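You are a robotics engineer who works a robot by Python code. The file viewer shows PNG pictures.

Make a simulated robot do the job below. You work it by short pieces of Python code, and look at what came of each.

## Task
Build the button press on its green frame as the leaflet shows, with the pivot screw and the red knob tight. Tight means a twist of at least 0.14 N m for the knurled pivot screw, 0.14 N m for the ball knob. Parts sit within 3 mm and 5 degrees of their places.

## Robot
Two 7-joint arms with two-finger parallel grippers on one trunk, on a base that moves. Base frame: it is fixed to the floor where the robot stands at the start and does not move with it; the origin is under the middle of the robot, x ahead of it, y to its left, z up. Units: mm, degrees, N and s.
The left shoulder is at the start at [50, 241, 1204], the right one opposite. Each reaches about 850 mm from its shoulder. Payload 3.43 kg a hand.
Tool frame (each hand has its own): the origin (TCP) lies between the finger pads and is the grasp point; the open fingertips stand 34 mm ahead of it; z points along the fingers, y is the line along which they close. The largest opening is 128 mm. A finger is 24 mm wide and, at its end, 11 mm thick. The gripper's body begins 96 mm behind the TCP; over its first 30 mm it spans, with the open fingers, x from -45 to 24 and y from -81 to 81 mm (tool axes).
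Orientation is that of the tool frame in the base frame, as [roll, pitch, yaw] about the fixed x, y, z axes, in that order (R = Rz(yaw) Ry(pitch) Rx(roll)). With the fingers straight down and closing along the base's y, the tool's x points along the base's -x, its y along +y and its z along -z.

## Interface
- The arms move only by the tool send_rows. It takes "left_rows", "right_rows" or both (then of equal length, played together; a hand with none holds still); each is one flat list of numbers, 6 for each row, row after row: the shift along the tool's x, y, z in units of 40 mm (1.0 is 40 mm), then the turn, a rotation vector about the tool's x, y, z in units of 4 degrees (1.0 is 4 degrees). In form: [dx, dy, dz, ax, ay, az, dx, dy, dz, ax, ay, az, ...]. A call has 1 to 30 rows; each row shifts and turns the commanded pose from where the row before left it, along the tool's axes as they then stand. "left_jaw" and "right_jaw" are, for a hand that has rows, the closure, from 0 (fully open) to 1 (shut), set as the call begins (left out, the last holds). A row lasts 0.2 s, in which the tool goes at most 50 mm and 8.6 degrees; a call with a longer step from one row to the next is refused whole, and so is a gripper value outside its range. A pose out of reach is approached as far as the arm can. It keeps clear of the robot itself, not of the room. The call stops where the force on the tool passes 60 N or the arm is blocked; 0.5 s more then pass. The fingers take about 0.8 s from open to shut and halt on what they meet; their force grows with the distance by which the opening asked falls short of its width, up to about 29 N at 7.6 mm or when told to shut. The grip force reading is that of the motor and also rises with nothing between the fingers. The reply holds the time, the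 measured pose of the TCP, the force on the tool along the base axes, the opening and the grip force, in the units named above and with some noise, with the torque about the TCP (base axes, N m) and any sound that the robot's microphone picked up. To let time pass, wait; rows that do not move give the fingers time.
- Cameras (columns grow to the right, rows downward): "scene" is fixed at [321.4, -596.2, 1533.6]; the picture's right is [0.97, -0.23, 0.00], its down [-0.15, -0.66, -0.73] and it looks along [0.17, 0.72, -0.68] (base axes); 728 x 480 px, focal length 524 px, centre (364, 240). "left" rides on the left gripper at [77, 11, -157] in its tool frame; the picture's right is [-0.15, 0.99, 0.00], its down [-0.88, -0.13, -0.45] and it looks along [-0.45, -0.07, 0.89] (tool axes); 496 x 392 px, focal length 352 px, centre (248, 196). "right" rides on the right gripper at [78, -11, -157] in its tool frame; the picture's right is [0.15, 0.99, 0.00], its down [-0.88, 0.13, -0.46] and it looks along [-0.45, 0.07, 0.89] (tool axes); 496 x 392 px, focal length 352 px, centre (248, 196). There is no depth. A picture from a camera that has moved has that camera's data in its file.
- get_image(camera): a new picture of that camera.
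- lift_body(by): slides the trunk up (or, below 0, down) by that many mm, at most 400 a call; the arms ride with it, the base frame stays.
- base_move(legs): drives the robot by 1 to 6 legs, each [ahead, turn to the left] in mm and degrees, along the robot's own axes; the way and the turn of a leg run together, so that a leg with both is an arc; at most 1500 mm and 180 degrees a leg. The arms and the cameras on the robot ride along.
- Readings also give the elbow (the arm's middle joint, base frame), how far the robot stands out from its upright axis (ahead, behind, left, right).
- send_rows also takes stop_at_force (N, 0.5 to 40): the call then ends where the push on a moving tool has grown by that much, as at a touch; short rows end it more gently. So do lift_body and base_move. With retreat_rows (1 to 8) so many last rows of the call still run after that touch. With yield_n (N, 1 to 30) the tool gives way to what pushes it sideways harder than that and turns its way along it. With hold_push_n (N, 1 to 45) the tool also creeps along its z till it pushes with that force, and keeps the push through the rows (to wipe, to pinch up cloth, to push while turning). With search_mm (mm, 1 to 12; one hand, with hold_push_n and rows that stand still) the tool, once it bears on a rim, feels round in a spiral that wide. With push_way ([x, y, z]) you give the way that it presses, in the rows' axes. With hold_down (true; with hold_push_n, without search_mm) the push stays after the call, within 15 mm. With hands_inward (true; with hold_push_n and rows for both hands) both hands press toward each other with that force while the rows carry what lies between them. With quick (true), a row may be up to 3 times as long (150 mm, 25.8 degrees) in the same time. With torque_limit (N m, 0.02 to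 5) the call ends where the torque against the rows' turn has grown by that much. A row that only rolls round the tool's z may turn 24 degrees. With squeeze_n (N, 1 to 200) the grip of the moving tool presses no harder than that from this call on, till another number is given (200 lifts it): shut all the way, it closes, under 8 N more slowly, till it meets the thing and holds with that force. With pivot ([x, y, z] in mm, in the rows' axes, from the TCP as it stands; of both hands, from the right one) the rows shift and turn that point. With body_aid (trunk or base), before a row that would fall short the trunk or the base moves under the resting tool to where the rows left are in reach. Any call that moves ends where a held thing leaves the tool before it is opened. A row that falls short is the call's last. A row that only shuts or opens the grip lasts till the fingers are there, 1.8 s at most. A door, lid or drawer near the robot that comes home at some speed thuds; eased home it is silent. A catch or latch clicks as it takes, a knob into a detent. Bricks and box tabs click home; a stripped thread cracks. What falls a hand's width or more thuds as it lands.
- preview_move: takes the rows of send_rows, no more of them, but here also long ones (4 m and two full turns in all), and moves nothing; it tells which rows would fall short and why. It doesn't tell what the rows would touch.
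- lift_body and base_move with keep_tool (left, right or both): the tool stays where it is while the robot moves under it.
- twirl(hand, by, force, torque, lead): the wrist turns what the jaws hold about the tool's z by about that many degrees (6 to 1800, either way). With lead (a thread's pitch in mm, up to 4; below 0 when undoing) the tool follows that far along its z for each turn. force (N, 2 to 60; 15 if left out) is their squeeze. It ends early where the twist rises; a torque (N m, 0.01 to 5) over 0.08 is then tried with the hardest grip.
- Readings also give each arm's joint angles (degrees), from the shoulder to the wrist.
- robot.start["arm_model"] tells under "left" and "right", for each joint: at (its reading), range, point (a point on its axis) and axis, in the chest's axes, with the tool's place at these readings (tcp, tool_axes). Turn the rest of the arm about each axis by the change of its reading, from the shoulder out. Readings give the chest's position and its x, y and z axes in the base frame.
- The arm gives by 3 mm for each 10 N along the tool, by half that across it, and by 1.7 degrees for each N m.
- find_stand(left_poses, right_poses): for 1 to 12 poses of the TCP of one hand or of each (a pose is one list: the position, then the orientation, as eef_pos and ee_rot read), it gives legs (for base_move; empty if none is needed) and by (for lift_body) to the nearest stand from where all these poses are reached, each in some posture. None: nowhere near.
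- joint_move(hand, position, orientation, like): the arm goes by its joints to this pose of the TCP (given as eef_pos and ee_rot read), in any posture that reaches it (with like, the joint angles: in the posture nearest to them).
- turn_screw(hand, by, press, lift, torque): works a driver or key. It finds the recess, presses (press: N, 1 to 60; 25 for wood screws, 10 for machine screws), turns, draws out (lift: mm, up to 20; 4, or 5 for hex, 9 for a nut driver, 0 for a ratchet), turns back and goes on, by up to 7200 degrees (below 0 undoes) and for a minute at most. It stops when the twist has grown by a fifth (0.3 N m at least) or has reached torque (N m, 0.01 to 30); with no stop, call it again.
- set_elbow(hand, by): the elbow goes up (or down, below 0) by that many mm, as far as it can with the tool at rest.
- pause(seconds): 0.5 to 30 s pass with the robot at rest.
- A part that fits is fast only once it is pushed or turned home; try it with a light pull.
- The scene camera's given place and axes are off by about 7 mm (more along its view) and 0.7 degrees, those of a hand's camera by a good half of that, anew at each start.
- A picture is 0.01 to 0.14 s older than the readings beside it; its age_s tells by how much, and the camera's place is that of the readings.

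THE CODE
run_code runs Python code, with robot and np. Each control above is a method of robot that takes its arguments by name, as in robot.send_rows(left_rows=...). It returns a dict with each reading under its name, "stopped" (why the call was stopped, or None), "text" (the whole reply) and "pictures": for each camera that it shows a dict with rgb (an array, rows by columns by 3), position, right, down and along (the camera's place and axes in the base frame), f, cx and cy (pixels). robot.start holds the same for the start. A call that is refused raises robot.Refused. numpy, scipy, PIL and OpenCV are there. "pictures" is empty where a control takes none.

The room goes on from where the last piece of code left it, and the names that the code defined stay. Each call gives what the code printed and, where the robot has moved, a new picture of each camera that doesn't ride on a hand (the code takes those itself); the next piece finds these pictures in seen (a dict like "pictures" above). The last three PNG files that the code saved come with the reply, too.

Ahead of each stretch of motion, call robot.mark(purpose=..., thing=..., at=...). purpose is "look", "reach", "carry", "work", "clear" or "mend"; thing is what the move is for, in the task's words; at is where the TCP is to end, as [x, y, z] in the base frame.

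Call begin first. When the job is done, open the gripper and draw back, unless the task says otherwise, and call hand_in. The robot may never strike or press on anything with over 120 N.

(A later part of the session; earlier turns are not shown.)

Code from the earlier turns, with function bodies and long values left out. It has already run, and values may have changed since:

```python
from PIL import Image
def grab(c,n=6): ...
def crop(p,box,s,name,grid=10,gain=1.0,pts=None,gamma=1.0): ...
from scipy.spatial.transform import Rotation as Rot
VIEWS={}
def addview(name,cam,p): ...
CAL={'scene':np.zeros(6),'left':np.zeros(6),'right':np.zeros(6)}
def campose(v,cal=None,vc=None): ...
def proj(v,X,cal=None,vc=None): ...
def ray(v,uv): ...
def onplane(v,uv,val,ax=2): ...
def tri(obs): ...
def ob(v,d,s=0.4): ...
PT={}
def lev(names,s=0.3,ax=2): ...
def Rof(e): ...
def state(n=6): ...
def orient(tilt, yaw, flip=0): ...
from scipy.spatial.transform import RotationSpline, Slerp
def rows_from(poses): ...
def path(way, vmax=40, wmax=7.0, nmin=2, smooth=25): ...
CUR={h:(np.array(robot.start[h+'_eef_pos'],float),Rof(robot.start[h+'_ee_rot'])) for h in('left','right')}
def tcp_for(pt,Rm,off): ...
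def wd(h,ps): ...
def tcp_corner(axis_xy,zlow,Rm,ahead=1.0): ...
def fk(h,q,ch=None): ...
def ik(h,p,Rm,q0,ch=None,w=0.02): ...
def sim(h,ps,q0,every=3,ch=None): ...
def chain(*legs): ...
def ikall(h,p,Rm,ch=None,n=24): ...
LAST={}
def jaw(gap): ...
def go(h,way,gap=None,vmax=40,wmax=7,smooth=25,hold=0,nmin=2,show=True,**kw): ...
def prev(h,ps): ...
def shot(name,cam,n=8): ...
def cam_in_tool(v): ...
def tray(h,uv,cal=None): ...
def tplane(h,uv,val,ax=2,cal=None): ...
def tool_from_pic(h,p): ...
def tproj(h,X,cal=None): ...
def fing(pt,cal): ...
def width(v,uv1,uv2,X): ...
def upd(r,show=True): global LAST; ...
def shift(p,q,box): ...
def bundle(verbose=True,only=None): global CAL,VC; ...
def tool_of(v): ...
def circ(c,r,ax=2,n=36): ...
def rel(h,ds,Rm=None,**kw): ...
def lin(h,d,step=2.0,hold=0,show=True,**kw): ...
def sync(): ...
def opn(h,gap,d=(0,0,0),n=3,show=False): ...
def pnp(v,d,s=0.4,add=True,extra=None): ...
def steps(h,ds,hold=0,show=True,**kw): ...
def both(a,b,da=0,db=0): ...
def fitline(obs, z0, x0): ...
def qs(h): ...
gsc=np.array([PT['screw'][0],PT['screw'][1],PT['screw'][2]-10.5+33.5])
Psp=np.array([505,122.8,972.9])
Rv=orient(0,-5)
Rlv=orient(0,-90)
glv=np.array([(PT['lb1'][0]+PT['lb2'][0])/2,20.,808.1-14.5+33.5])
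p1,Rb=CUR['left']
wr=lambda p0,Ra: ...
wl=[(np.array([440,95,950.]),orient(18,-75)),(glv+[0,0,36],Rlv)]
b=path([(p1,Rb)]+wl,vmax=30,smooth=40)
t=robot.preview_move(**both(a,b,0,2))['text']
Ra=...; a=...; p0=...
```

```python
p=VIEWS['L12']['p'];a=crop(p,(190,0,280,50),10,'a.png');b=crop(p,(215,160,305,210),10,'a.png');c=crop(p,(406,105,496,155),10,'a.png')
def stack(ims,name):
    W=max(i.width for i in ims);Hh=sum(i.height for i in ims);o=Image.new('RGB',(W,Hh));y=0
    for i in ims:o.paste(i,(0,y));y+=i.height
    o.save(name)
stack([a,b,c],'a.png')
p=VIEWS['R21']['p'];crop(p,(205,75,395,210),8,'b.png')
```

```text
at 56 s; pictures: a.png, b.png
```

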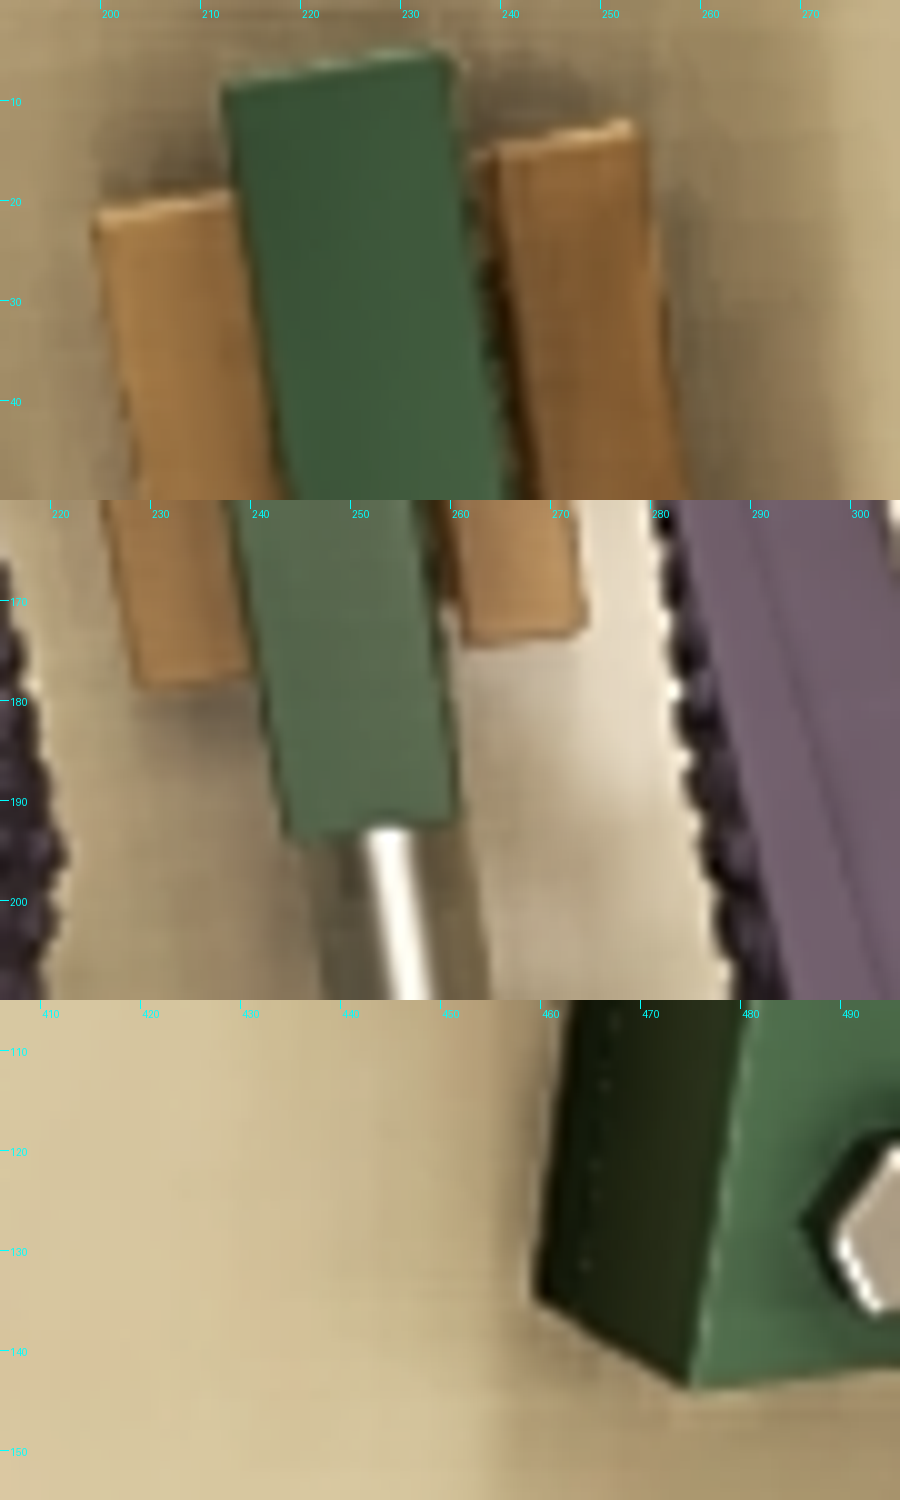

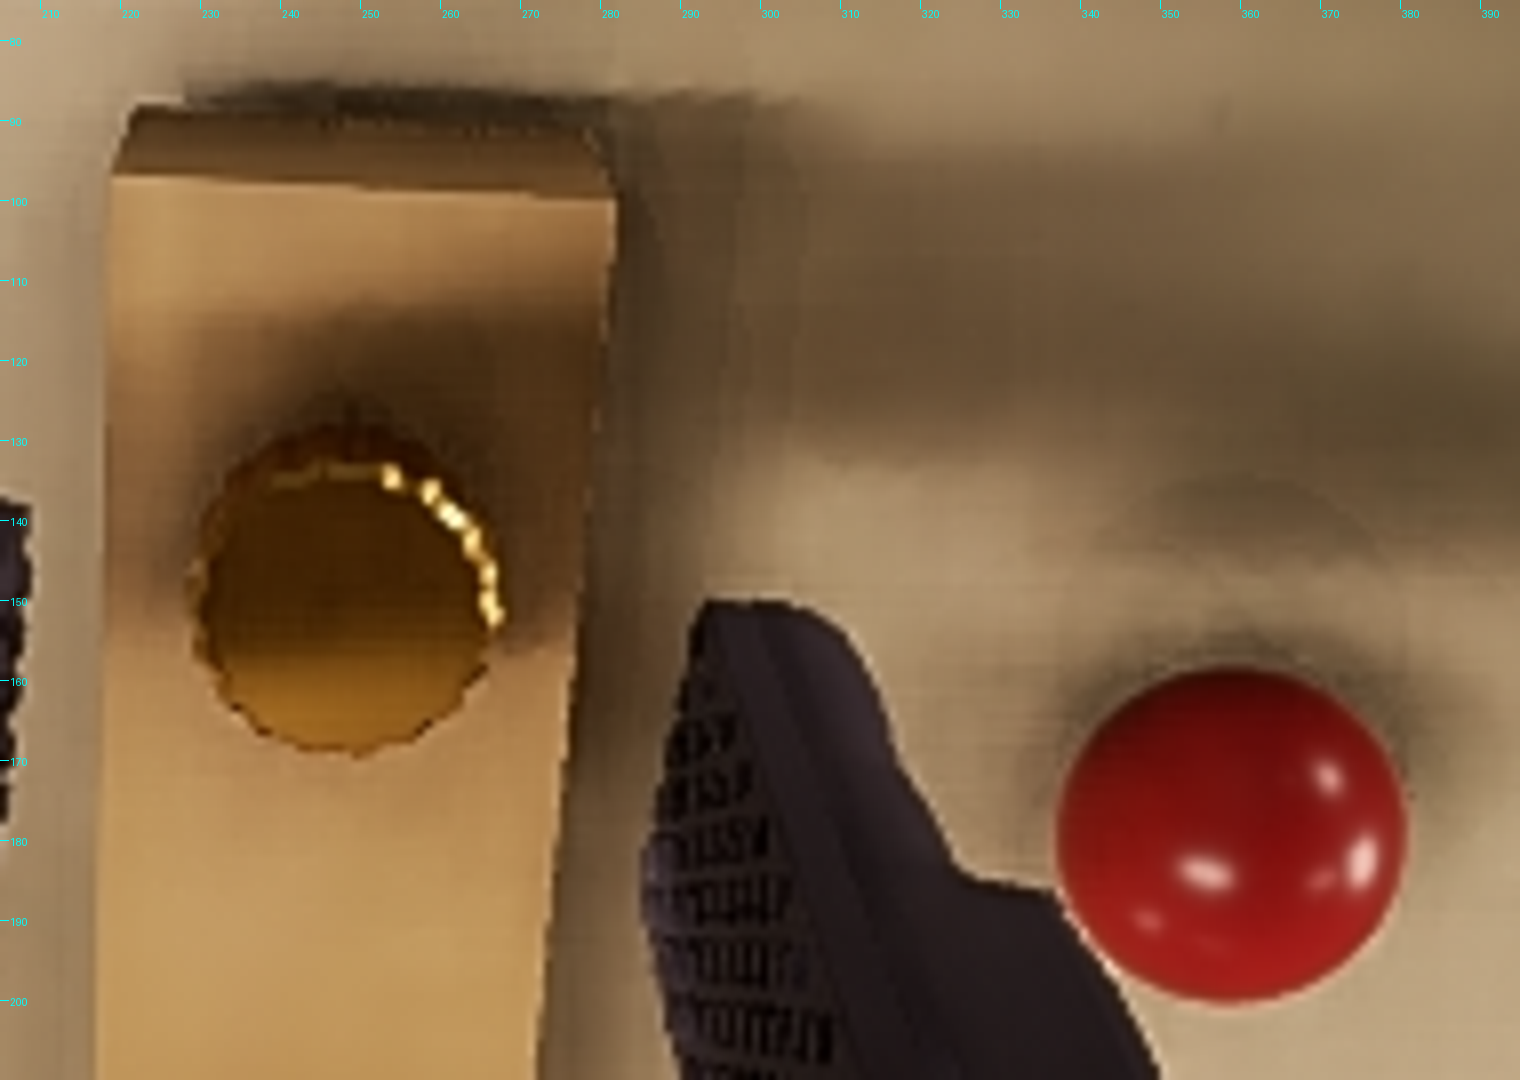

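```python
ob('L12',dict(lb1=(212,8.3),lb2=(234.9,5),lf1=(243.4,194),lf2=(261,191.8),nfb=(459.3,134.5),nf=(474.9,143.8)),0.4)
ob('R21',dict(rk2=(218.7,96.6),rk1=(282.2,99.9),rk2b=(221.8,87.7),screw=(247.9,151.5),ball=(358.8,179.3)),0.4)
bundle(False)
for n in('lb1','lb2','lf1','lf2','screw','ball','piv','c2','c3','boss','rk1'):print(n,PT[n])
print(CAL)
tl,Rl=tool_of('L12');tr,Rr_=tool_of('R21');print(tl,Rot.from_matrix(Rl@Rlv.T).as_rotvec()*57.3,tr,Rot.from_matrix(Rr_@Rv.T).as_rotvec()*57.3)
glv=np.array([(PT['lf1'][0]+PT['lf2'][0])/2*.8+(PT['lb1'][0]+PT['lb2'][0])/2*.2,20.,808.1-14.5+33.5])
gsc=PT['screw']+[0,0,-10.5+33.3]
dl=glv-tl;dr=gsc-tr;print(dl,dr)
def tgtR(h,Rtrue,Rwant): return Rwant@Rtrue.T@CUR[h][1]
Ra=tgtR('right',Rr_,Rv);Rb=tgtR('left',Rl,Rlv)
a=path([CUR['right'],(CUR['right'][0]+dr*[1,1,.5],Ra),(CUR['right'][0]+dr,Ra)],vmax=12,smooth=5)
b=path([CUR['left'],(CUR['left'][0]+dl*[1,1,.5],Rb),(CUR['left'][0]+dl,Rb)],vmax=12,smooth=5)
r=upd(robot.send_rows(**both(a,b)))
p=shot('L13','left');crop(p,(150,0,496,220),4,'a.png',grid=20,gamma=0.8,pts=[proj('L13',v) for v in PT.values()])
p=shot('R22','right');crop(p,(180,75,420,230),6,'b.png',gamma=0.8,pts=[proj('R22',v) for v in PT.values()]+list(tproj('right',circ([0,0,22.8],12.3))))
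```

```text
lb1 [404.17 105.29 807.78]
lb2 [416.01 105.15 807.75]
lf1 [404.15  -4.23 808.14]
lf2 [415.7   -4.34 808.08]
screw [ 419.98 -234.02  825.37]
ball [ 448.85 -149.27  794.04]
piv [579.38 122.75 972.78]
c2 [588.71 105.24 988.26]
c3 [601.9  105.2  988.19]
boss [595.24  45.65 920.17]
rk1 [ 390.26 -213.93  810.02]
{'scene': array([7.  , 0.64, 5.5 , 0.44, 0.38, 0.6 ]), 'left': array([-1.13, -3.37,  2.88,  0.08,  0.04, -0.11]), 'right': array([ 1.17,  2.13,  3.03,  0.2 , -0.27,  0.09])}
[411.4   19.65 862.83] [-0.26 -0.02  0.03] [ 419.71 -234.16  879.33] [ 0.35 -0.   -0.13]
[ -1.44   0.35 -35.73] [  0.26   0.15 -31.17]
t 57.6 stopped None chest [-0.1, -0.6, 1205.9] [1.1, -1.8, -0.1]
left [408.72  20.21 826.59] [408.7, 20.3, 826.0] [179.9, -0.2, 90.0] F [0.4, -0.2, 0.1] T [-0.01, -0.01, 0.0] gap 36.1 0.0 q [  96.    7. -124.   94.   95.  -56.   -7.]
right [ 420.76 -233.    848.78] [421.0, -233.3, 849.5] [-179.9, 0.0, 174.9] F [0.3, 0.9, -0.2] T [0.01, -0.01, 0.01] gap 45.8 0.1 q [  69.   52.  -86.  108. -107.   82. -118.]
["left joints allow a turn about the tool's z of: [160.0, -190.0]", "right joints allow a turn about the tool's z of: [310.0, -50.0]"]
at 58 s; pictures: scene, a.png, b.png
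```

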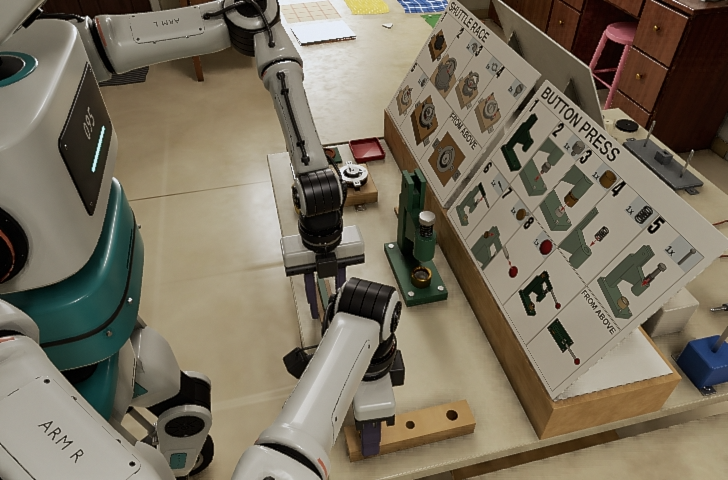

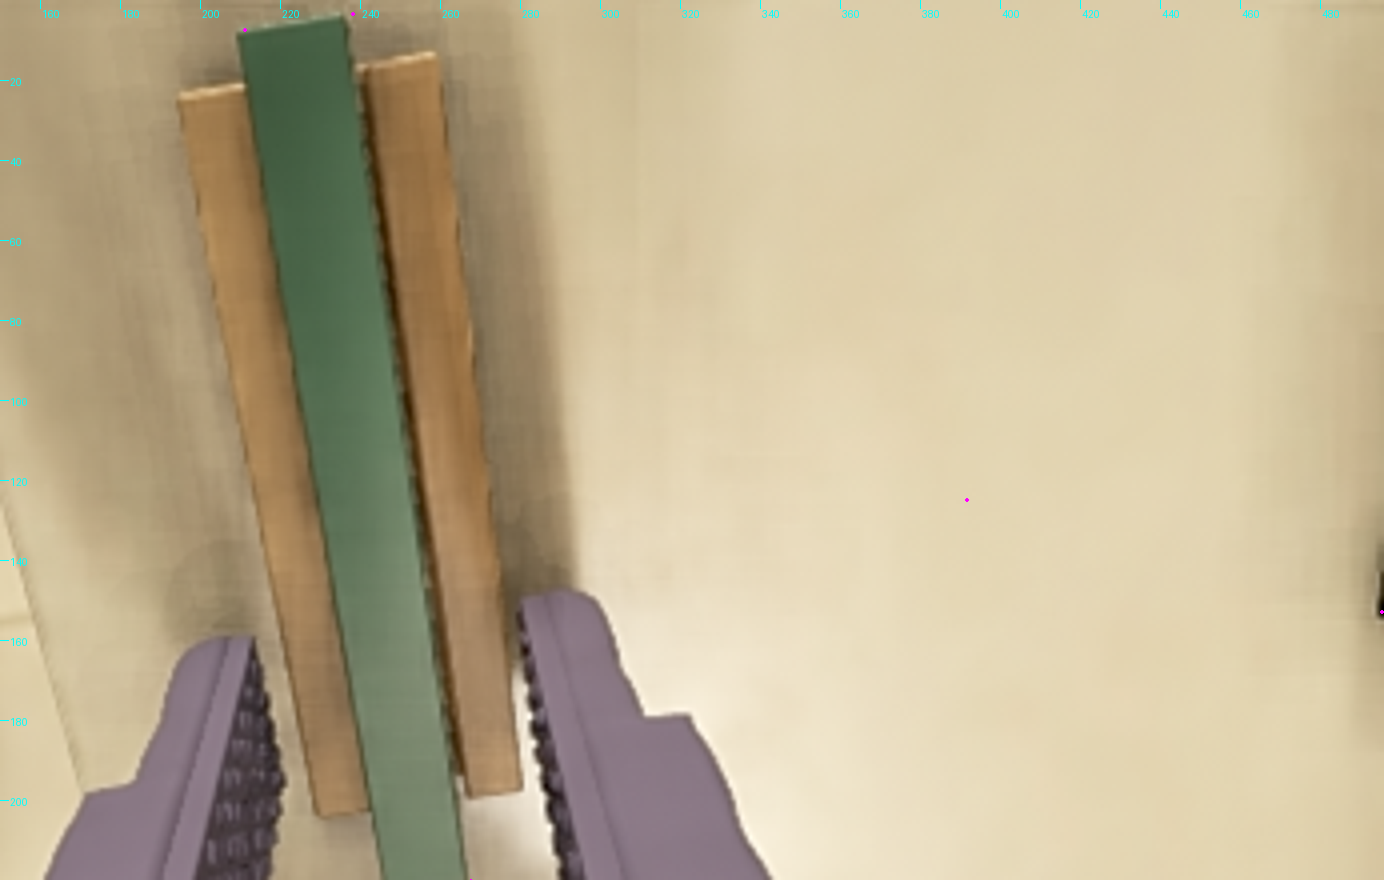

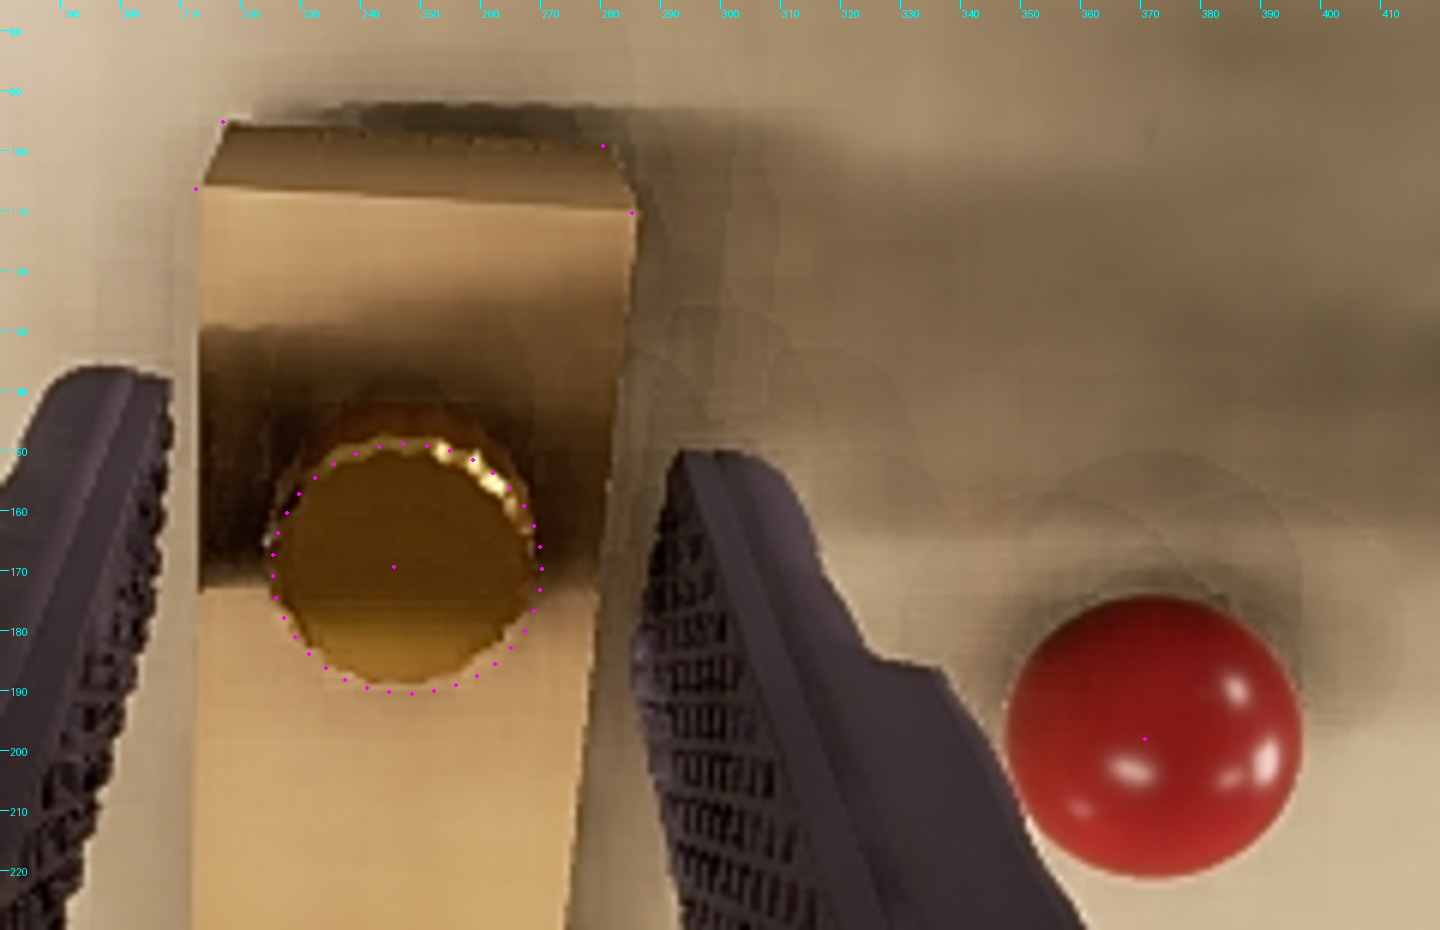

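```python
r=upd(robot.send_rows(left_rows=[0.]*6,right_rows=[0.]*6,left_jaw=1.0,right_jaw=1.0,squeeze_n=200))
p=shot('L14','left');a=crop(p,(190,0,280,40),10,'a.png');b=crop(p,(220,205,310,250),10,'a.png');c=crop(p,(230,295,320,330),10,'a.png');stack([a,b,c],'a.png')
p=shot('R23','right');crop(p,(180,75,420,230),6,'b.png',gamma=0.8,pts=list(tproj('right',circ([0,0,23.5],12.3))))
```

```text
t 58.4 stopped None chest [-0.1, -0.6, 1205.9] [1.1, -1.8, -0.1]
left [408.79  20.26 826.51] [408.8, 20.4, 825.9] [179.9, -0.2, 90.0] F [0.05, -0.14, 0.07] T [-0.05, 0.0, 0.02] gap 11.1 29.2 q [  96.    8. -124.   94.   95.  -56.   -7.]
right [ 420.73 -233.08  848.84] [421.0, -233.4, 849.6] [-179.9, 0.0, 174.9] F [0.23, -0.2, -0.26] T [0.01, -0.01, 0.01] gap 23.7 29.1 q [  69.   52.  -86.  108. -107.   82. -117.]
["left joints allow a turn about the tool's z of: [160.0, -190.0]", "right joints allow a turn about the tool's z of: [310.0, -50.0]"]
at 58 s; pictures: scene, a.png, b.png
```

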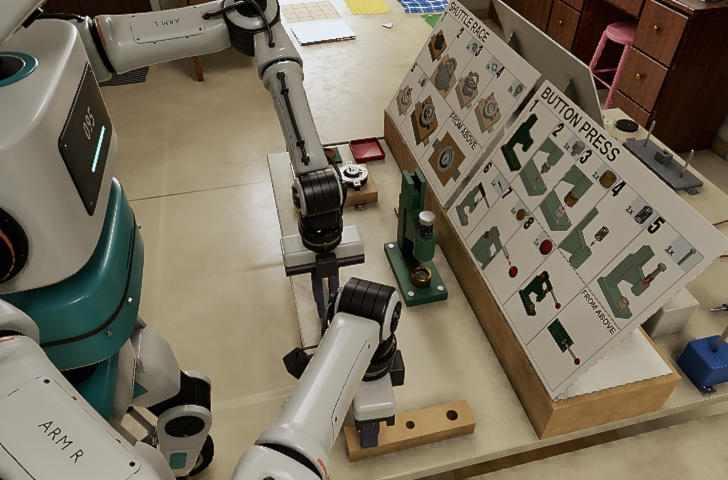

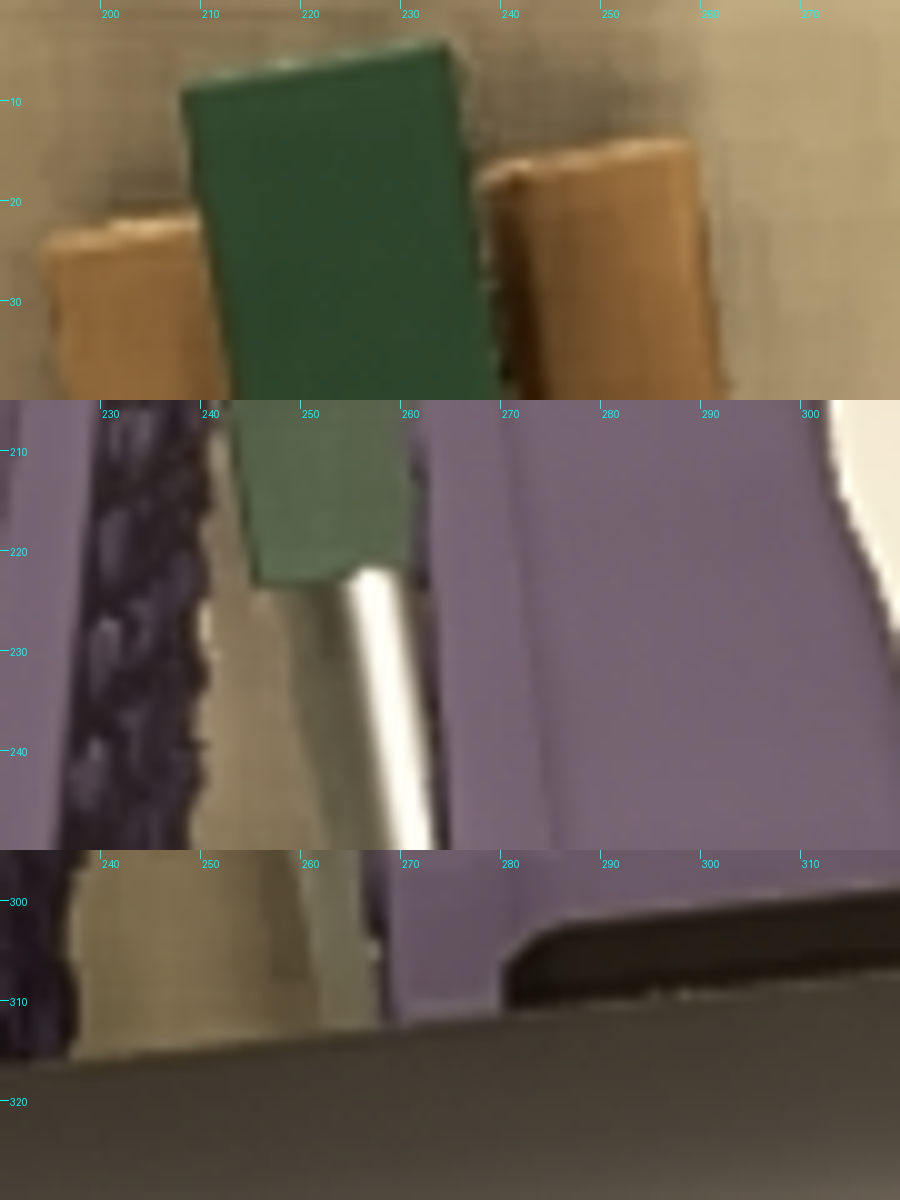

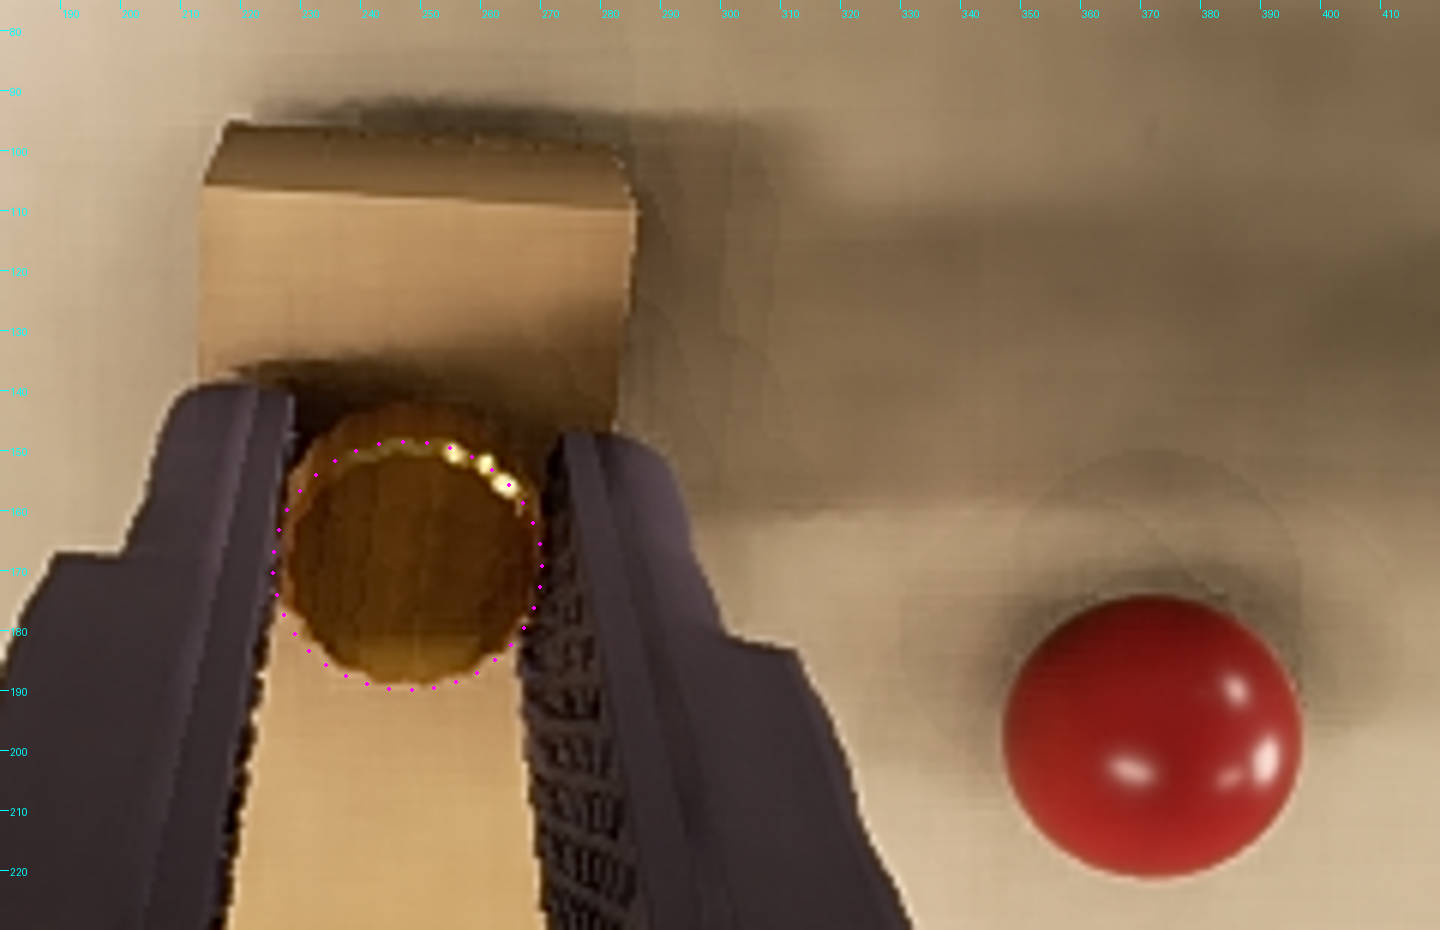

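```python
LTOP=CUR['left'][0][2]-807.95
lb1_t=tplane('left',(208.1,8.4),LTOP);lb2_t=tplane('left',(234.9,4.2),LTOP);lf1_t=tplane('left',(245.2,223.8),LTOP)
print(LTOP,lb1_t,lb2_t,lf1_t)
p1,Rb=CUR['left'];p0,Ra=CUR['right']
back=p1+Rb@((lb1_t+lb2_t)/2)
XC=(PT['c2'][0]+PT['c3'][0])/2
d=np.array([XC,135.0,988.2+4+24])-back;print(back,d)
b=path([(p1,Rb),(p1+[0,0,60],Rlv),(p1+d*[.4,.5,.92],Rlv),(p1+d*[.8,.9,1]+[0,0,8],Rlv),(p1+d+[0,0,5],Rlv),(p1+d,Rlv)],vmax=32,smooth=30)
a=path([(p0,Ra),(p0+[0,0,52],Ra)],vmax=10)
kw=both(a,b);t=robot.preview_move(**kw)['text'];print(t,len(a),len(b))
if 'every row' in t:
    robot.mark(purpose='carry',thing='lever',at=list(map(float,p1+d+[0,2,-31])))
    r=upd(robot.send_rows(**kw))
    p=shot('L15','left');crop(p,(165,0,295,110),10,'a.png',gamma=0.7,pts=[proj('L15',v) for v in PT.values()])
    p=shot('R24','right');crop(p,(190,90,310,200),9,'b.png',gamma=0.7)
```

```text
18.563651560269136 [84.98 -5.85 18.56] [84.87  5.84 18.56] [-24.67  -6.12  18.56]
[408.78 105.22 808.12] [186.53  29.78 208.08]
every row is in reach 8 14
t 61.5 stopped None chest [0.8, -0.1, 1209.1] [1.1, -1.8, -0.1]
left [ 595.39   49.18 1035.44] [595.8, 49.5, 1035.6] [-179.8, -0.2, 89.9] F [0.1, -0.2, -2.9] T [-0.03, 0.01, 0.0] gap 11.1 29.3 q [ 104.    1. -109.   43.  113.  -88.  -51.]
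right [ 419.67 -232.76  900.31] [419.8, -233.5, 899.8] [-179.9, 0.0, 174.9] F [-0.3, -0.2, -1.0] T [-0.01, 0.04, -0.02] gap 23.7 29.1 q [  73.   53.  -83.  112. -102.   88. -117.]
["left joints allow a turn about the tool's z of: [120.0, -230.0]", "right joints allow a turn about the tool's z of: [290.0, -50.0]"]
at 61 s; pictures: scene, a.png, b.png
```

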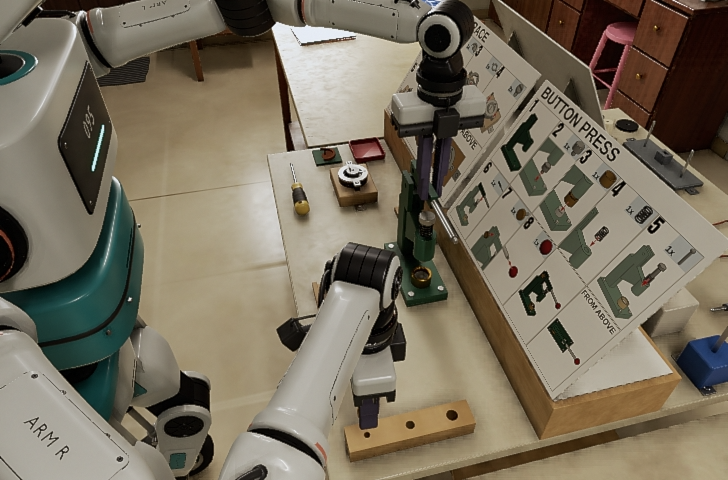

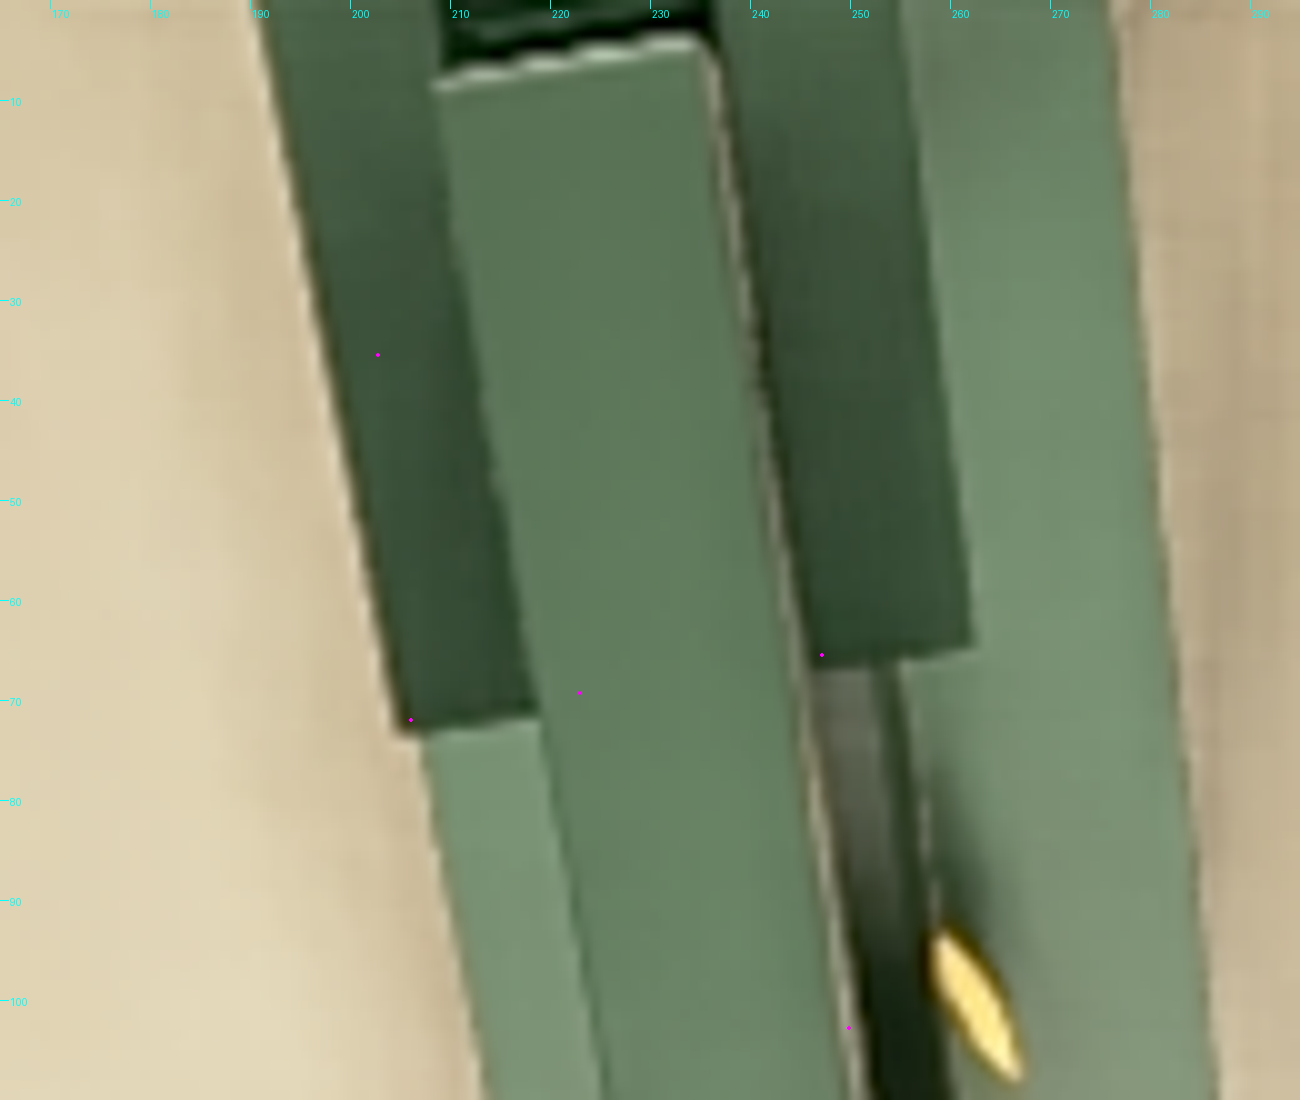

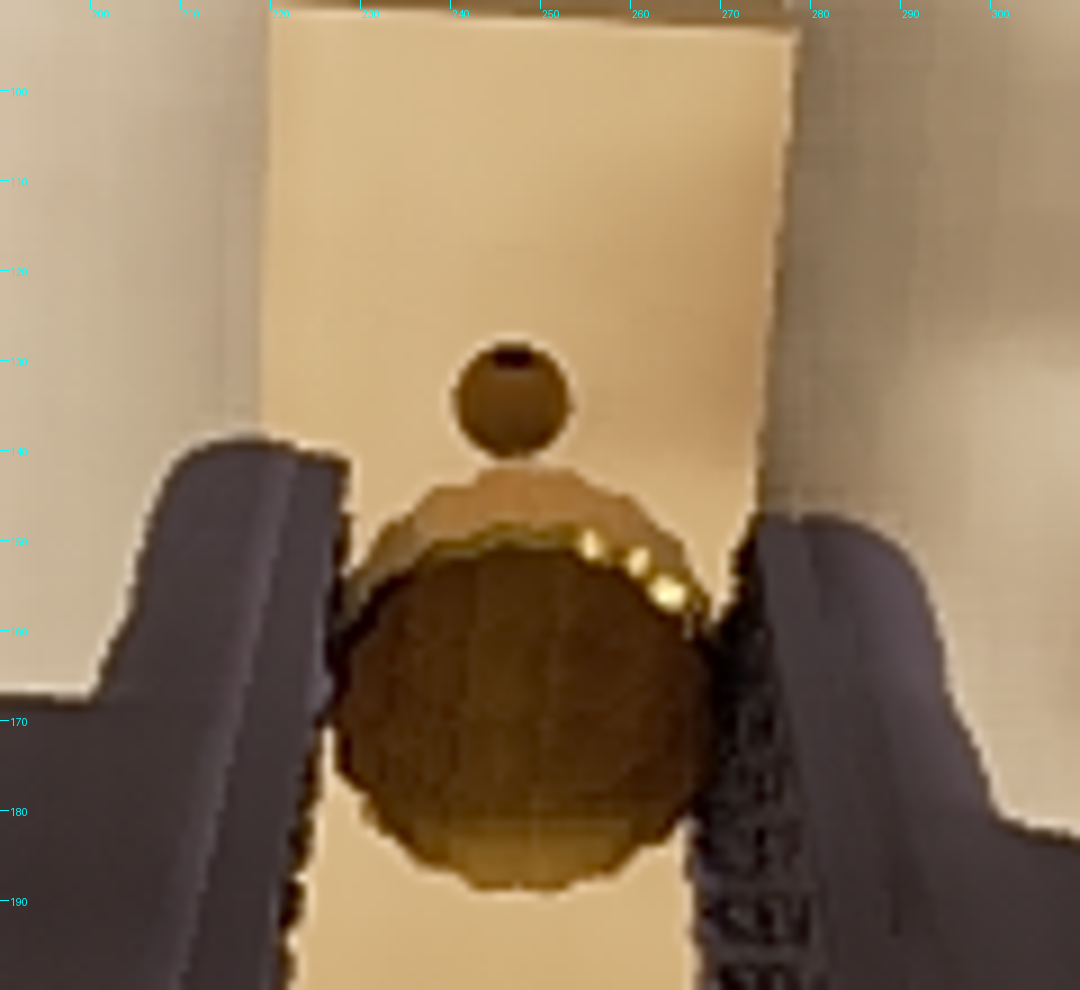

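```python
zt=CUR['left'][0][2]-988.2
for z in (zt-1,zt,zt+1):
    A=[tplane('left',u,z) for u in((204.5,73.3),(262.3,64.6),(190.8,0),(254.7,0))]
    print(z,A,'width',A[1][1]-A[0][1],'centre',(A[0]+A[1])/2,(A[2]+A[3])/2)
print('lever',lb1_t,lb2_t,[tplane('left',u,LTOP) for u in((219,71.5),(244.5,67),(225.5,108),(250.5,108))])
print(CUR['left'][1])
print('stop edge',tplane('left',(222,3.3),zt+7.3))
crop(shot('S3','scene'),(395,130,470,260),10,'c.png',gamma=0.7)
```

```text
46.236709372663654 [array([ 55.79, -16.46,  46.24]), array([55.66, 15.  , 46.24]), array([ 90.75, -16.25,  46.24]), array([86.17, 15.09, 46.24])] width 31.460562689742304 centre [55.72 -0.73 46.24] [88.46 -0.58 46.24]
47.236709372663654 [array([ 55.67, -16.59,  47.24]), array([55.54, 15.02, 47.24]), array([ 90.81, -16.38,  47.24]), array([86.2 , 15.12, 47.24])] width 31.618148985762424 centre [55.6  -0.79 47.24] [88.5  -0.63 47.24]
48.236709372663654 [array([ 55.55, -16.73,  48.24]), array([55.42, 15.05, 48.24]), array([ 90.87, -16.52,  48.24]), array([86.23, 15.14, 48.24])] width 31.775735281782545 centre [55.49 -0.84 48.24] [88.55 -0.69 48.24]
lever [84.98 -5.85 18.56] [84.87  5.84 18.56] [array([58.84, -5.9 , 18.56]), array([59.08,  6.12, 18.56]), array([41.78, -5.84, 18.56]), array([40.02,  6.19, 18.56])]
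[[ 0.  1. -0.]
 [ 1. -0.  0.]
 [ 0. -0. -1.]]
stop edge [87.42 -1.69 54.54]
at 61 s; pictures: c.png
```

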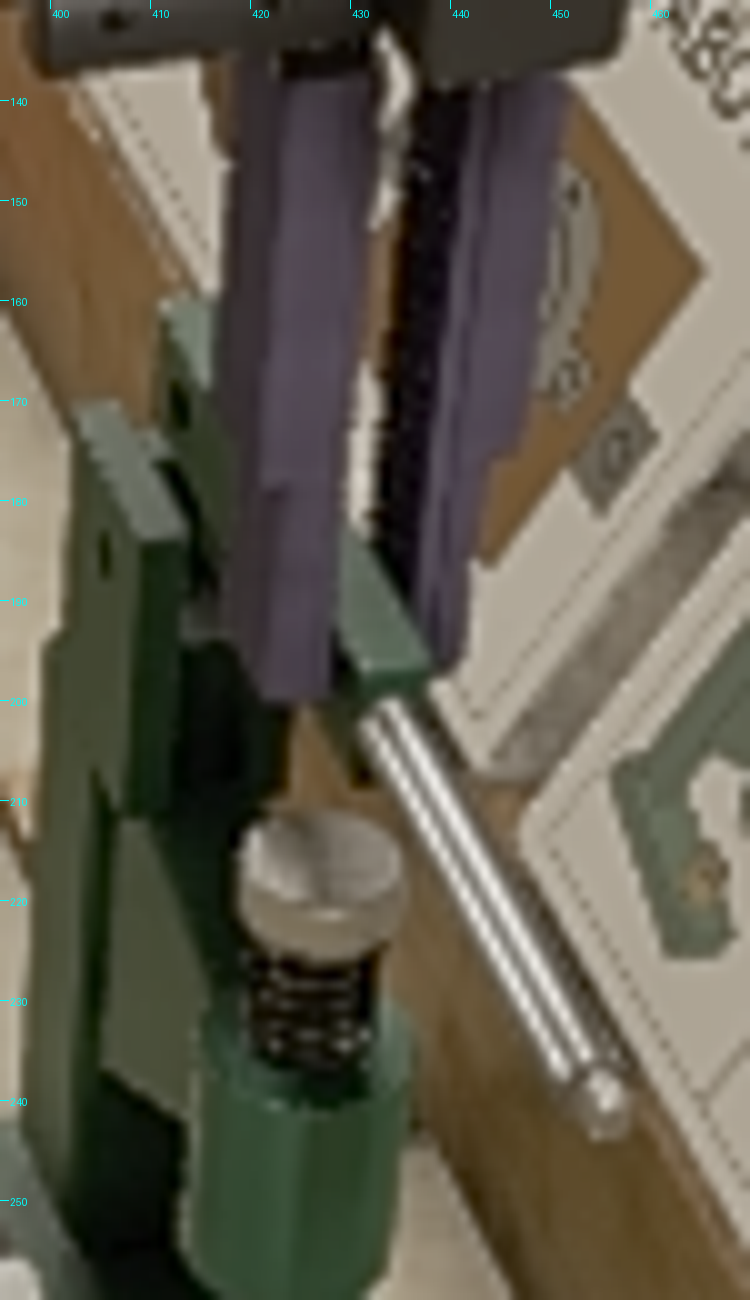

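```python
steps('left',[(-0.7,0.3,-1.5),(0,0,-2),(0,0,-2),(0,0,-3)]+[(0,0,-4)]*5+[(0,0,-2)]*2+[(0,0,-1.2)],stop_at_force=4)
p=shot('L16','left');crop(p,(165,0,295,110),9,'a.png',gamma=0.7)
crop(shot('S4','scene'),(395,150,470,270),10,'c.png',gamma=0.7)
```

```text
t 64.6 stopped stopped in row 12 (left hand): the force on the tool changed by as much as was asked; the commanded pose now lies on the row's line, as far along as the tool got chest [1.8, -0.4, 1210.5] [1.1, -1.8, -0.1]
left [ 595.04   49.18 1002.99] [596.0, 49.8, 1003.0] [-179.8, -0.2, 89.9] F [-0.2, 0.3, -2.3] T [-0.02, 0.03, 0.04] gap 11.1 29.2 q [ 101.    1. -111.   45.  113.  -84.  -50.]
right [ 419.63 -232.88  900.31] [419.7, -233.6, 899.8] [-179.9, 0.0, 174.9] F [-0.1, 0.3, -0.9] T [0.01, -0.04, 0.03] gap 23.7 29.3 q [  73.   53.  -83.  112. -102.   88. -117.]
["left joints allow a turn about the tool's z of: [120.0, -230.0]", "stopped in row 12 (left hand): the force on the tool changed by as much as was asked; the commanded pose now lies on the row's line, as far along as the tool got"]
moved [  0.2   0.3 -32.6]
at 65 s; pictures: scene, a.png, c.png
```

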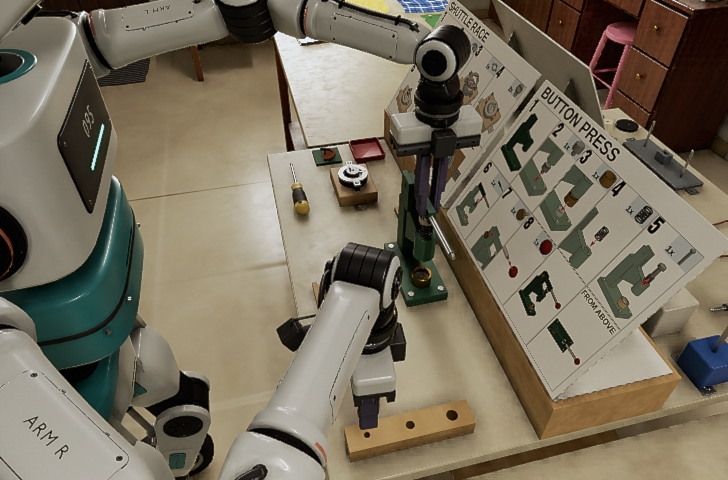

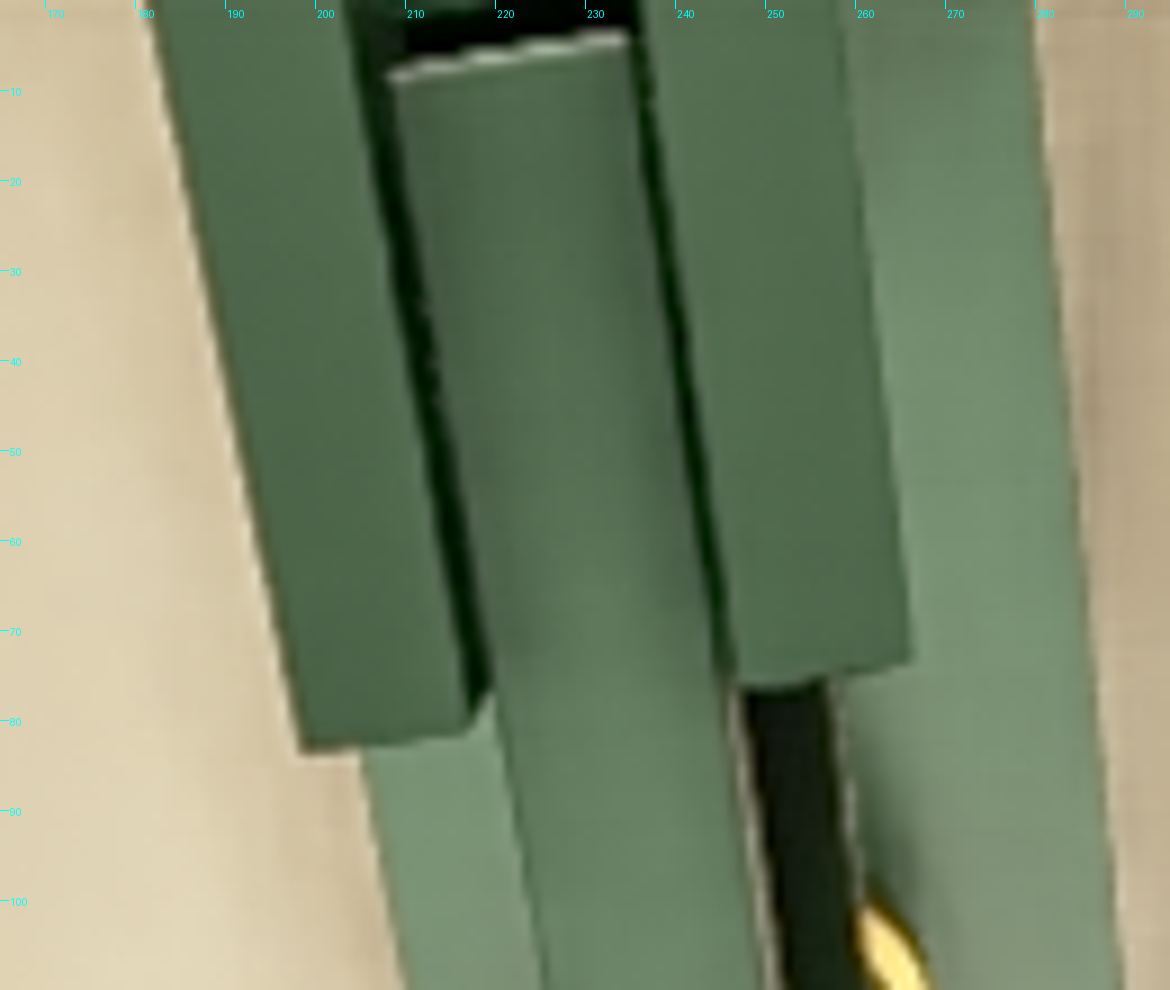

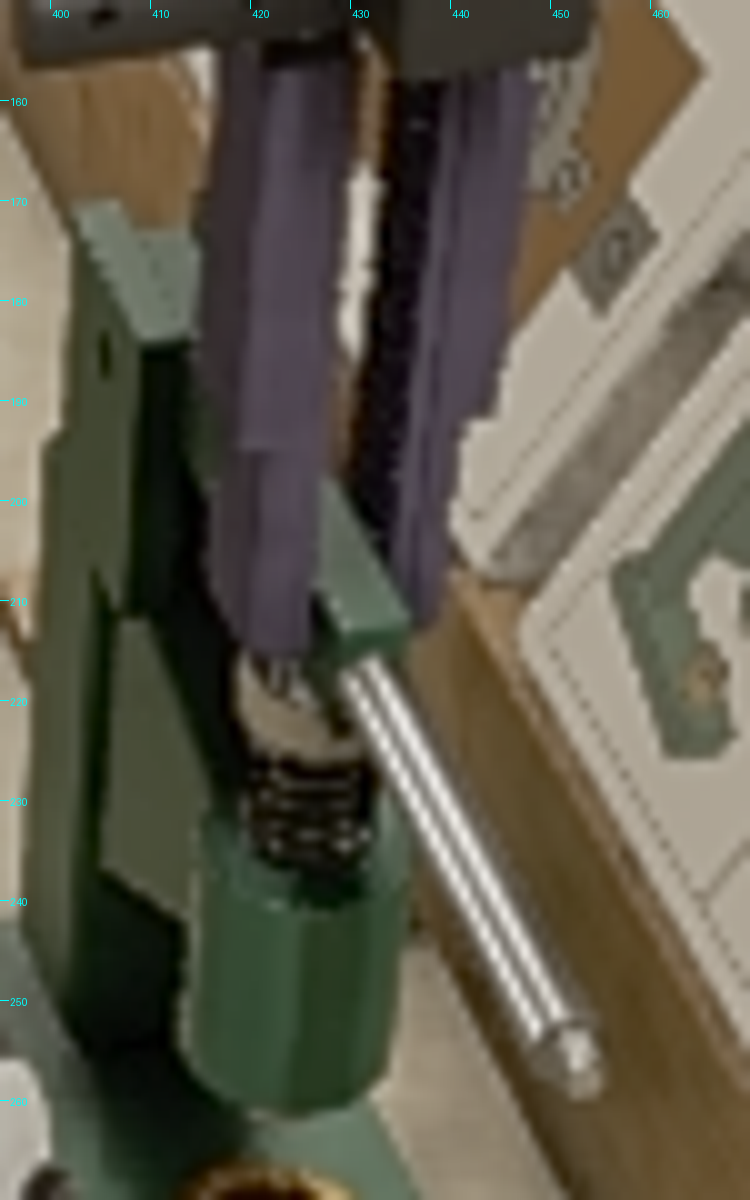

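```python
zt=CUR['left'][0][2]-988.2
print([tplane('left',u,zt) for u in((198.3,83.8),(266.5,73.3))],tplane('left',(214,1.6),zt+7.3))
steps('left',[(-0.15,0.8,0.1)]+[(0,0.6,0)]*4,hold=2,stop_at_force=3.5)
p=shot('L17','left');crop(p,(165,0,295,110),9,'a.png',gamma=0.7)
```

```text
[array([ 55.37, -15.96,  14.79]), array([55.39, 15.72, 14.79])] [87.29 -3.12 22.09]
t 66.2 stopped None chest [1.8, -0.4, 1210.5] [1.1, -1.8, -0.1]
left [ 595.51   52.79 1003.5 ] [595.5, 52.8, 1004.0] [-179.8, -0.2, 89.9] F [-0.23, 0.05, -2.36] T [0.0, -0.02, -0.02] gap 11.1 29.1 q [ 102.    2. -111.   45.  113.  -84.  -50.]
right [ 419.63 -232.97  900.31] [419.7, -233.7, 899.8] [-179.9, 0.0, 174.9] F [-0.27, -0.16, -0.3] T [0.03, 0.0, 0.0] gap 23.7 29.0 q [  73.   53.  -83.  112. -102.   88. -117.]
["left joints allow a turn about the tool's z of: [120.0, -230.0]"]
moved [-0.5  3.   1. ]
at 66 s; pictures: scene, a.png
```

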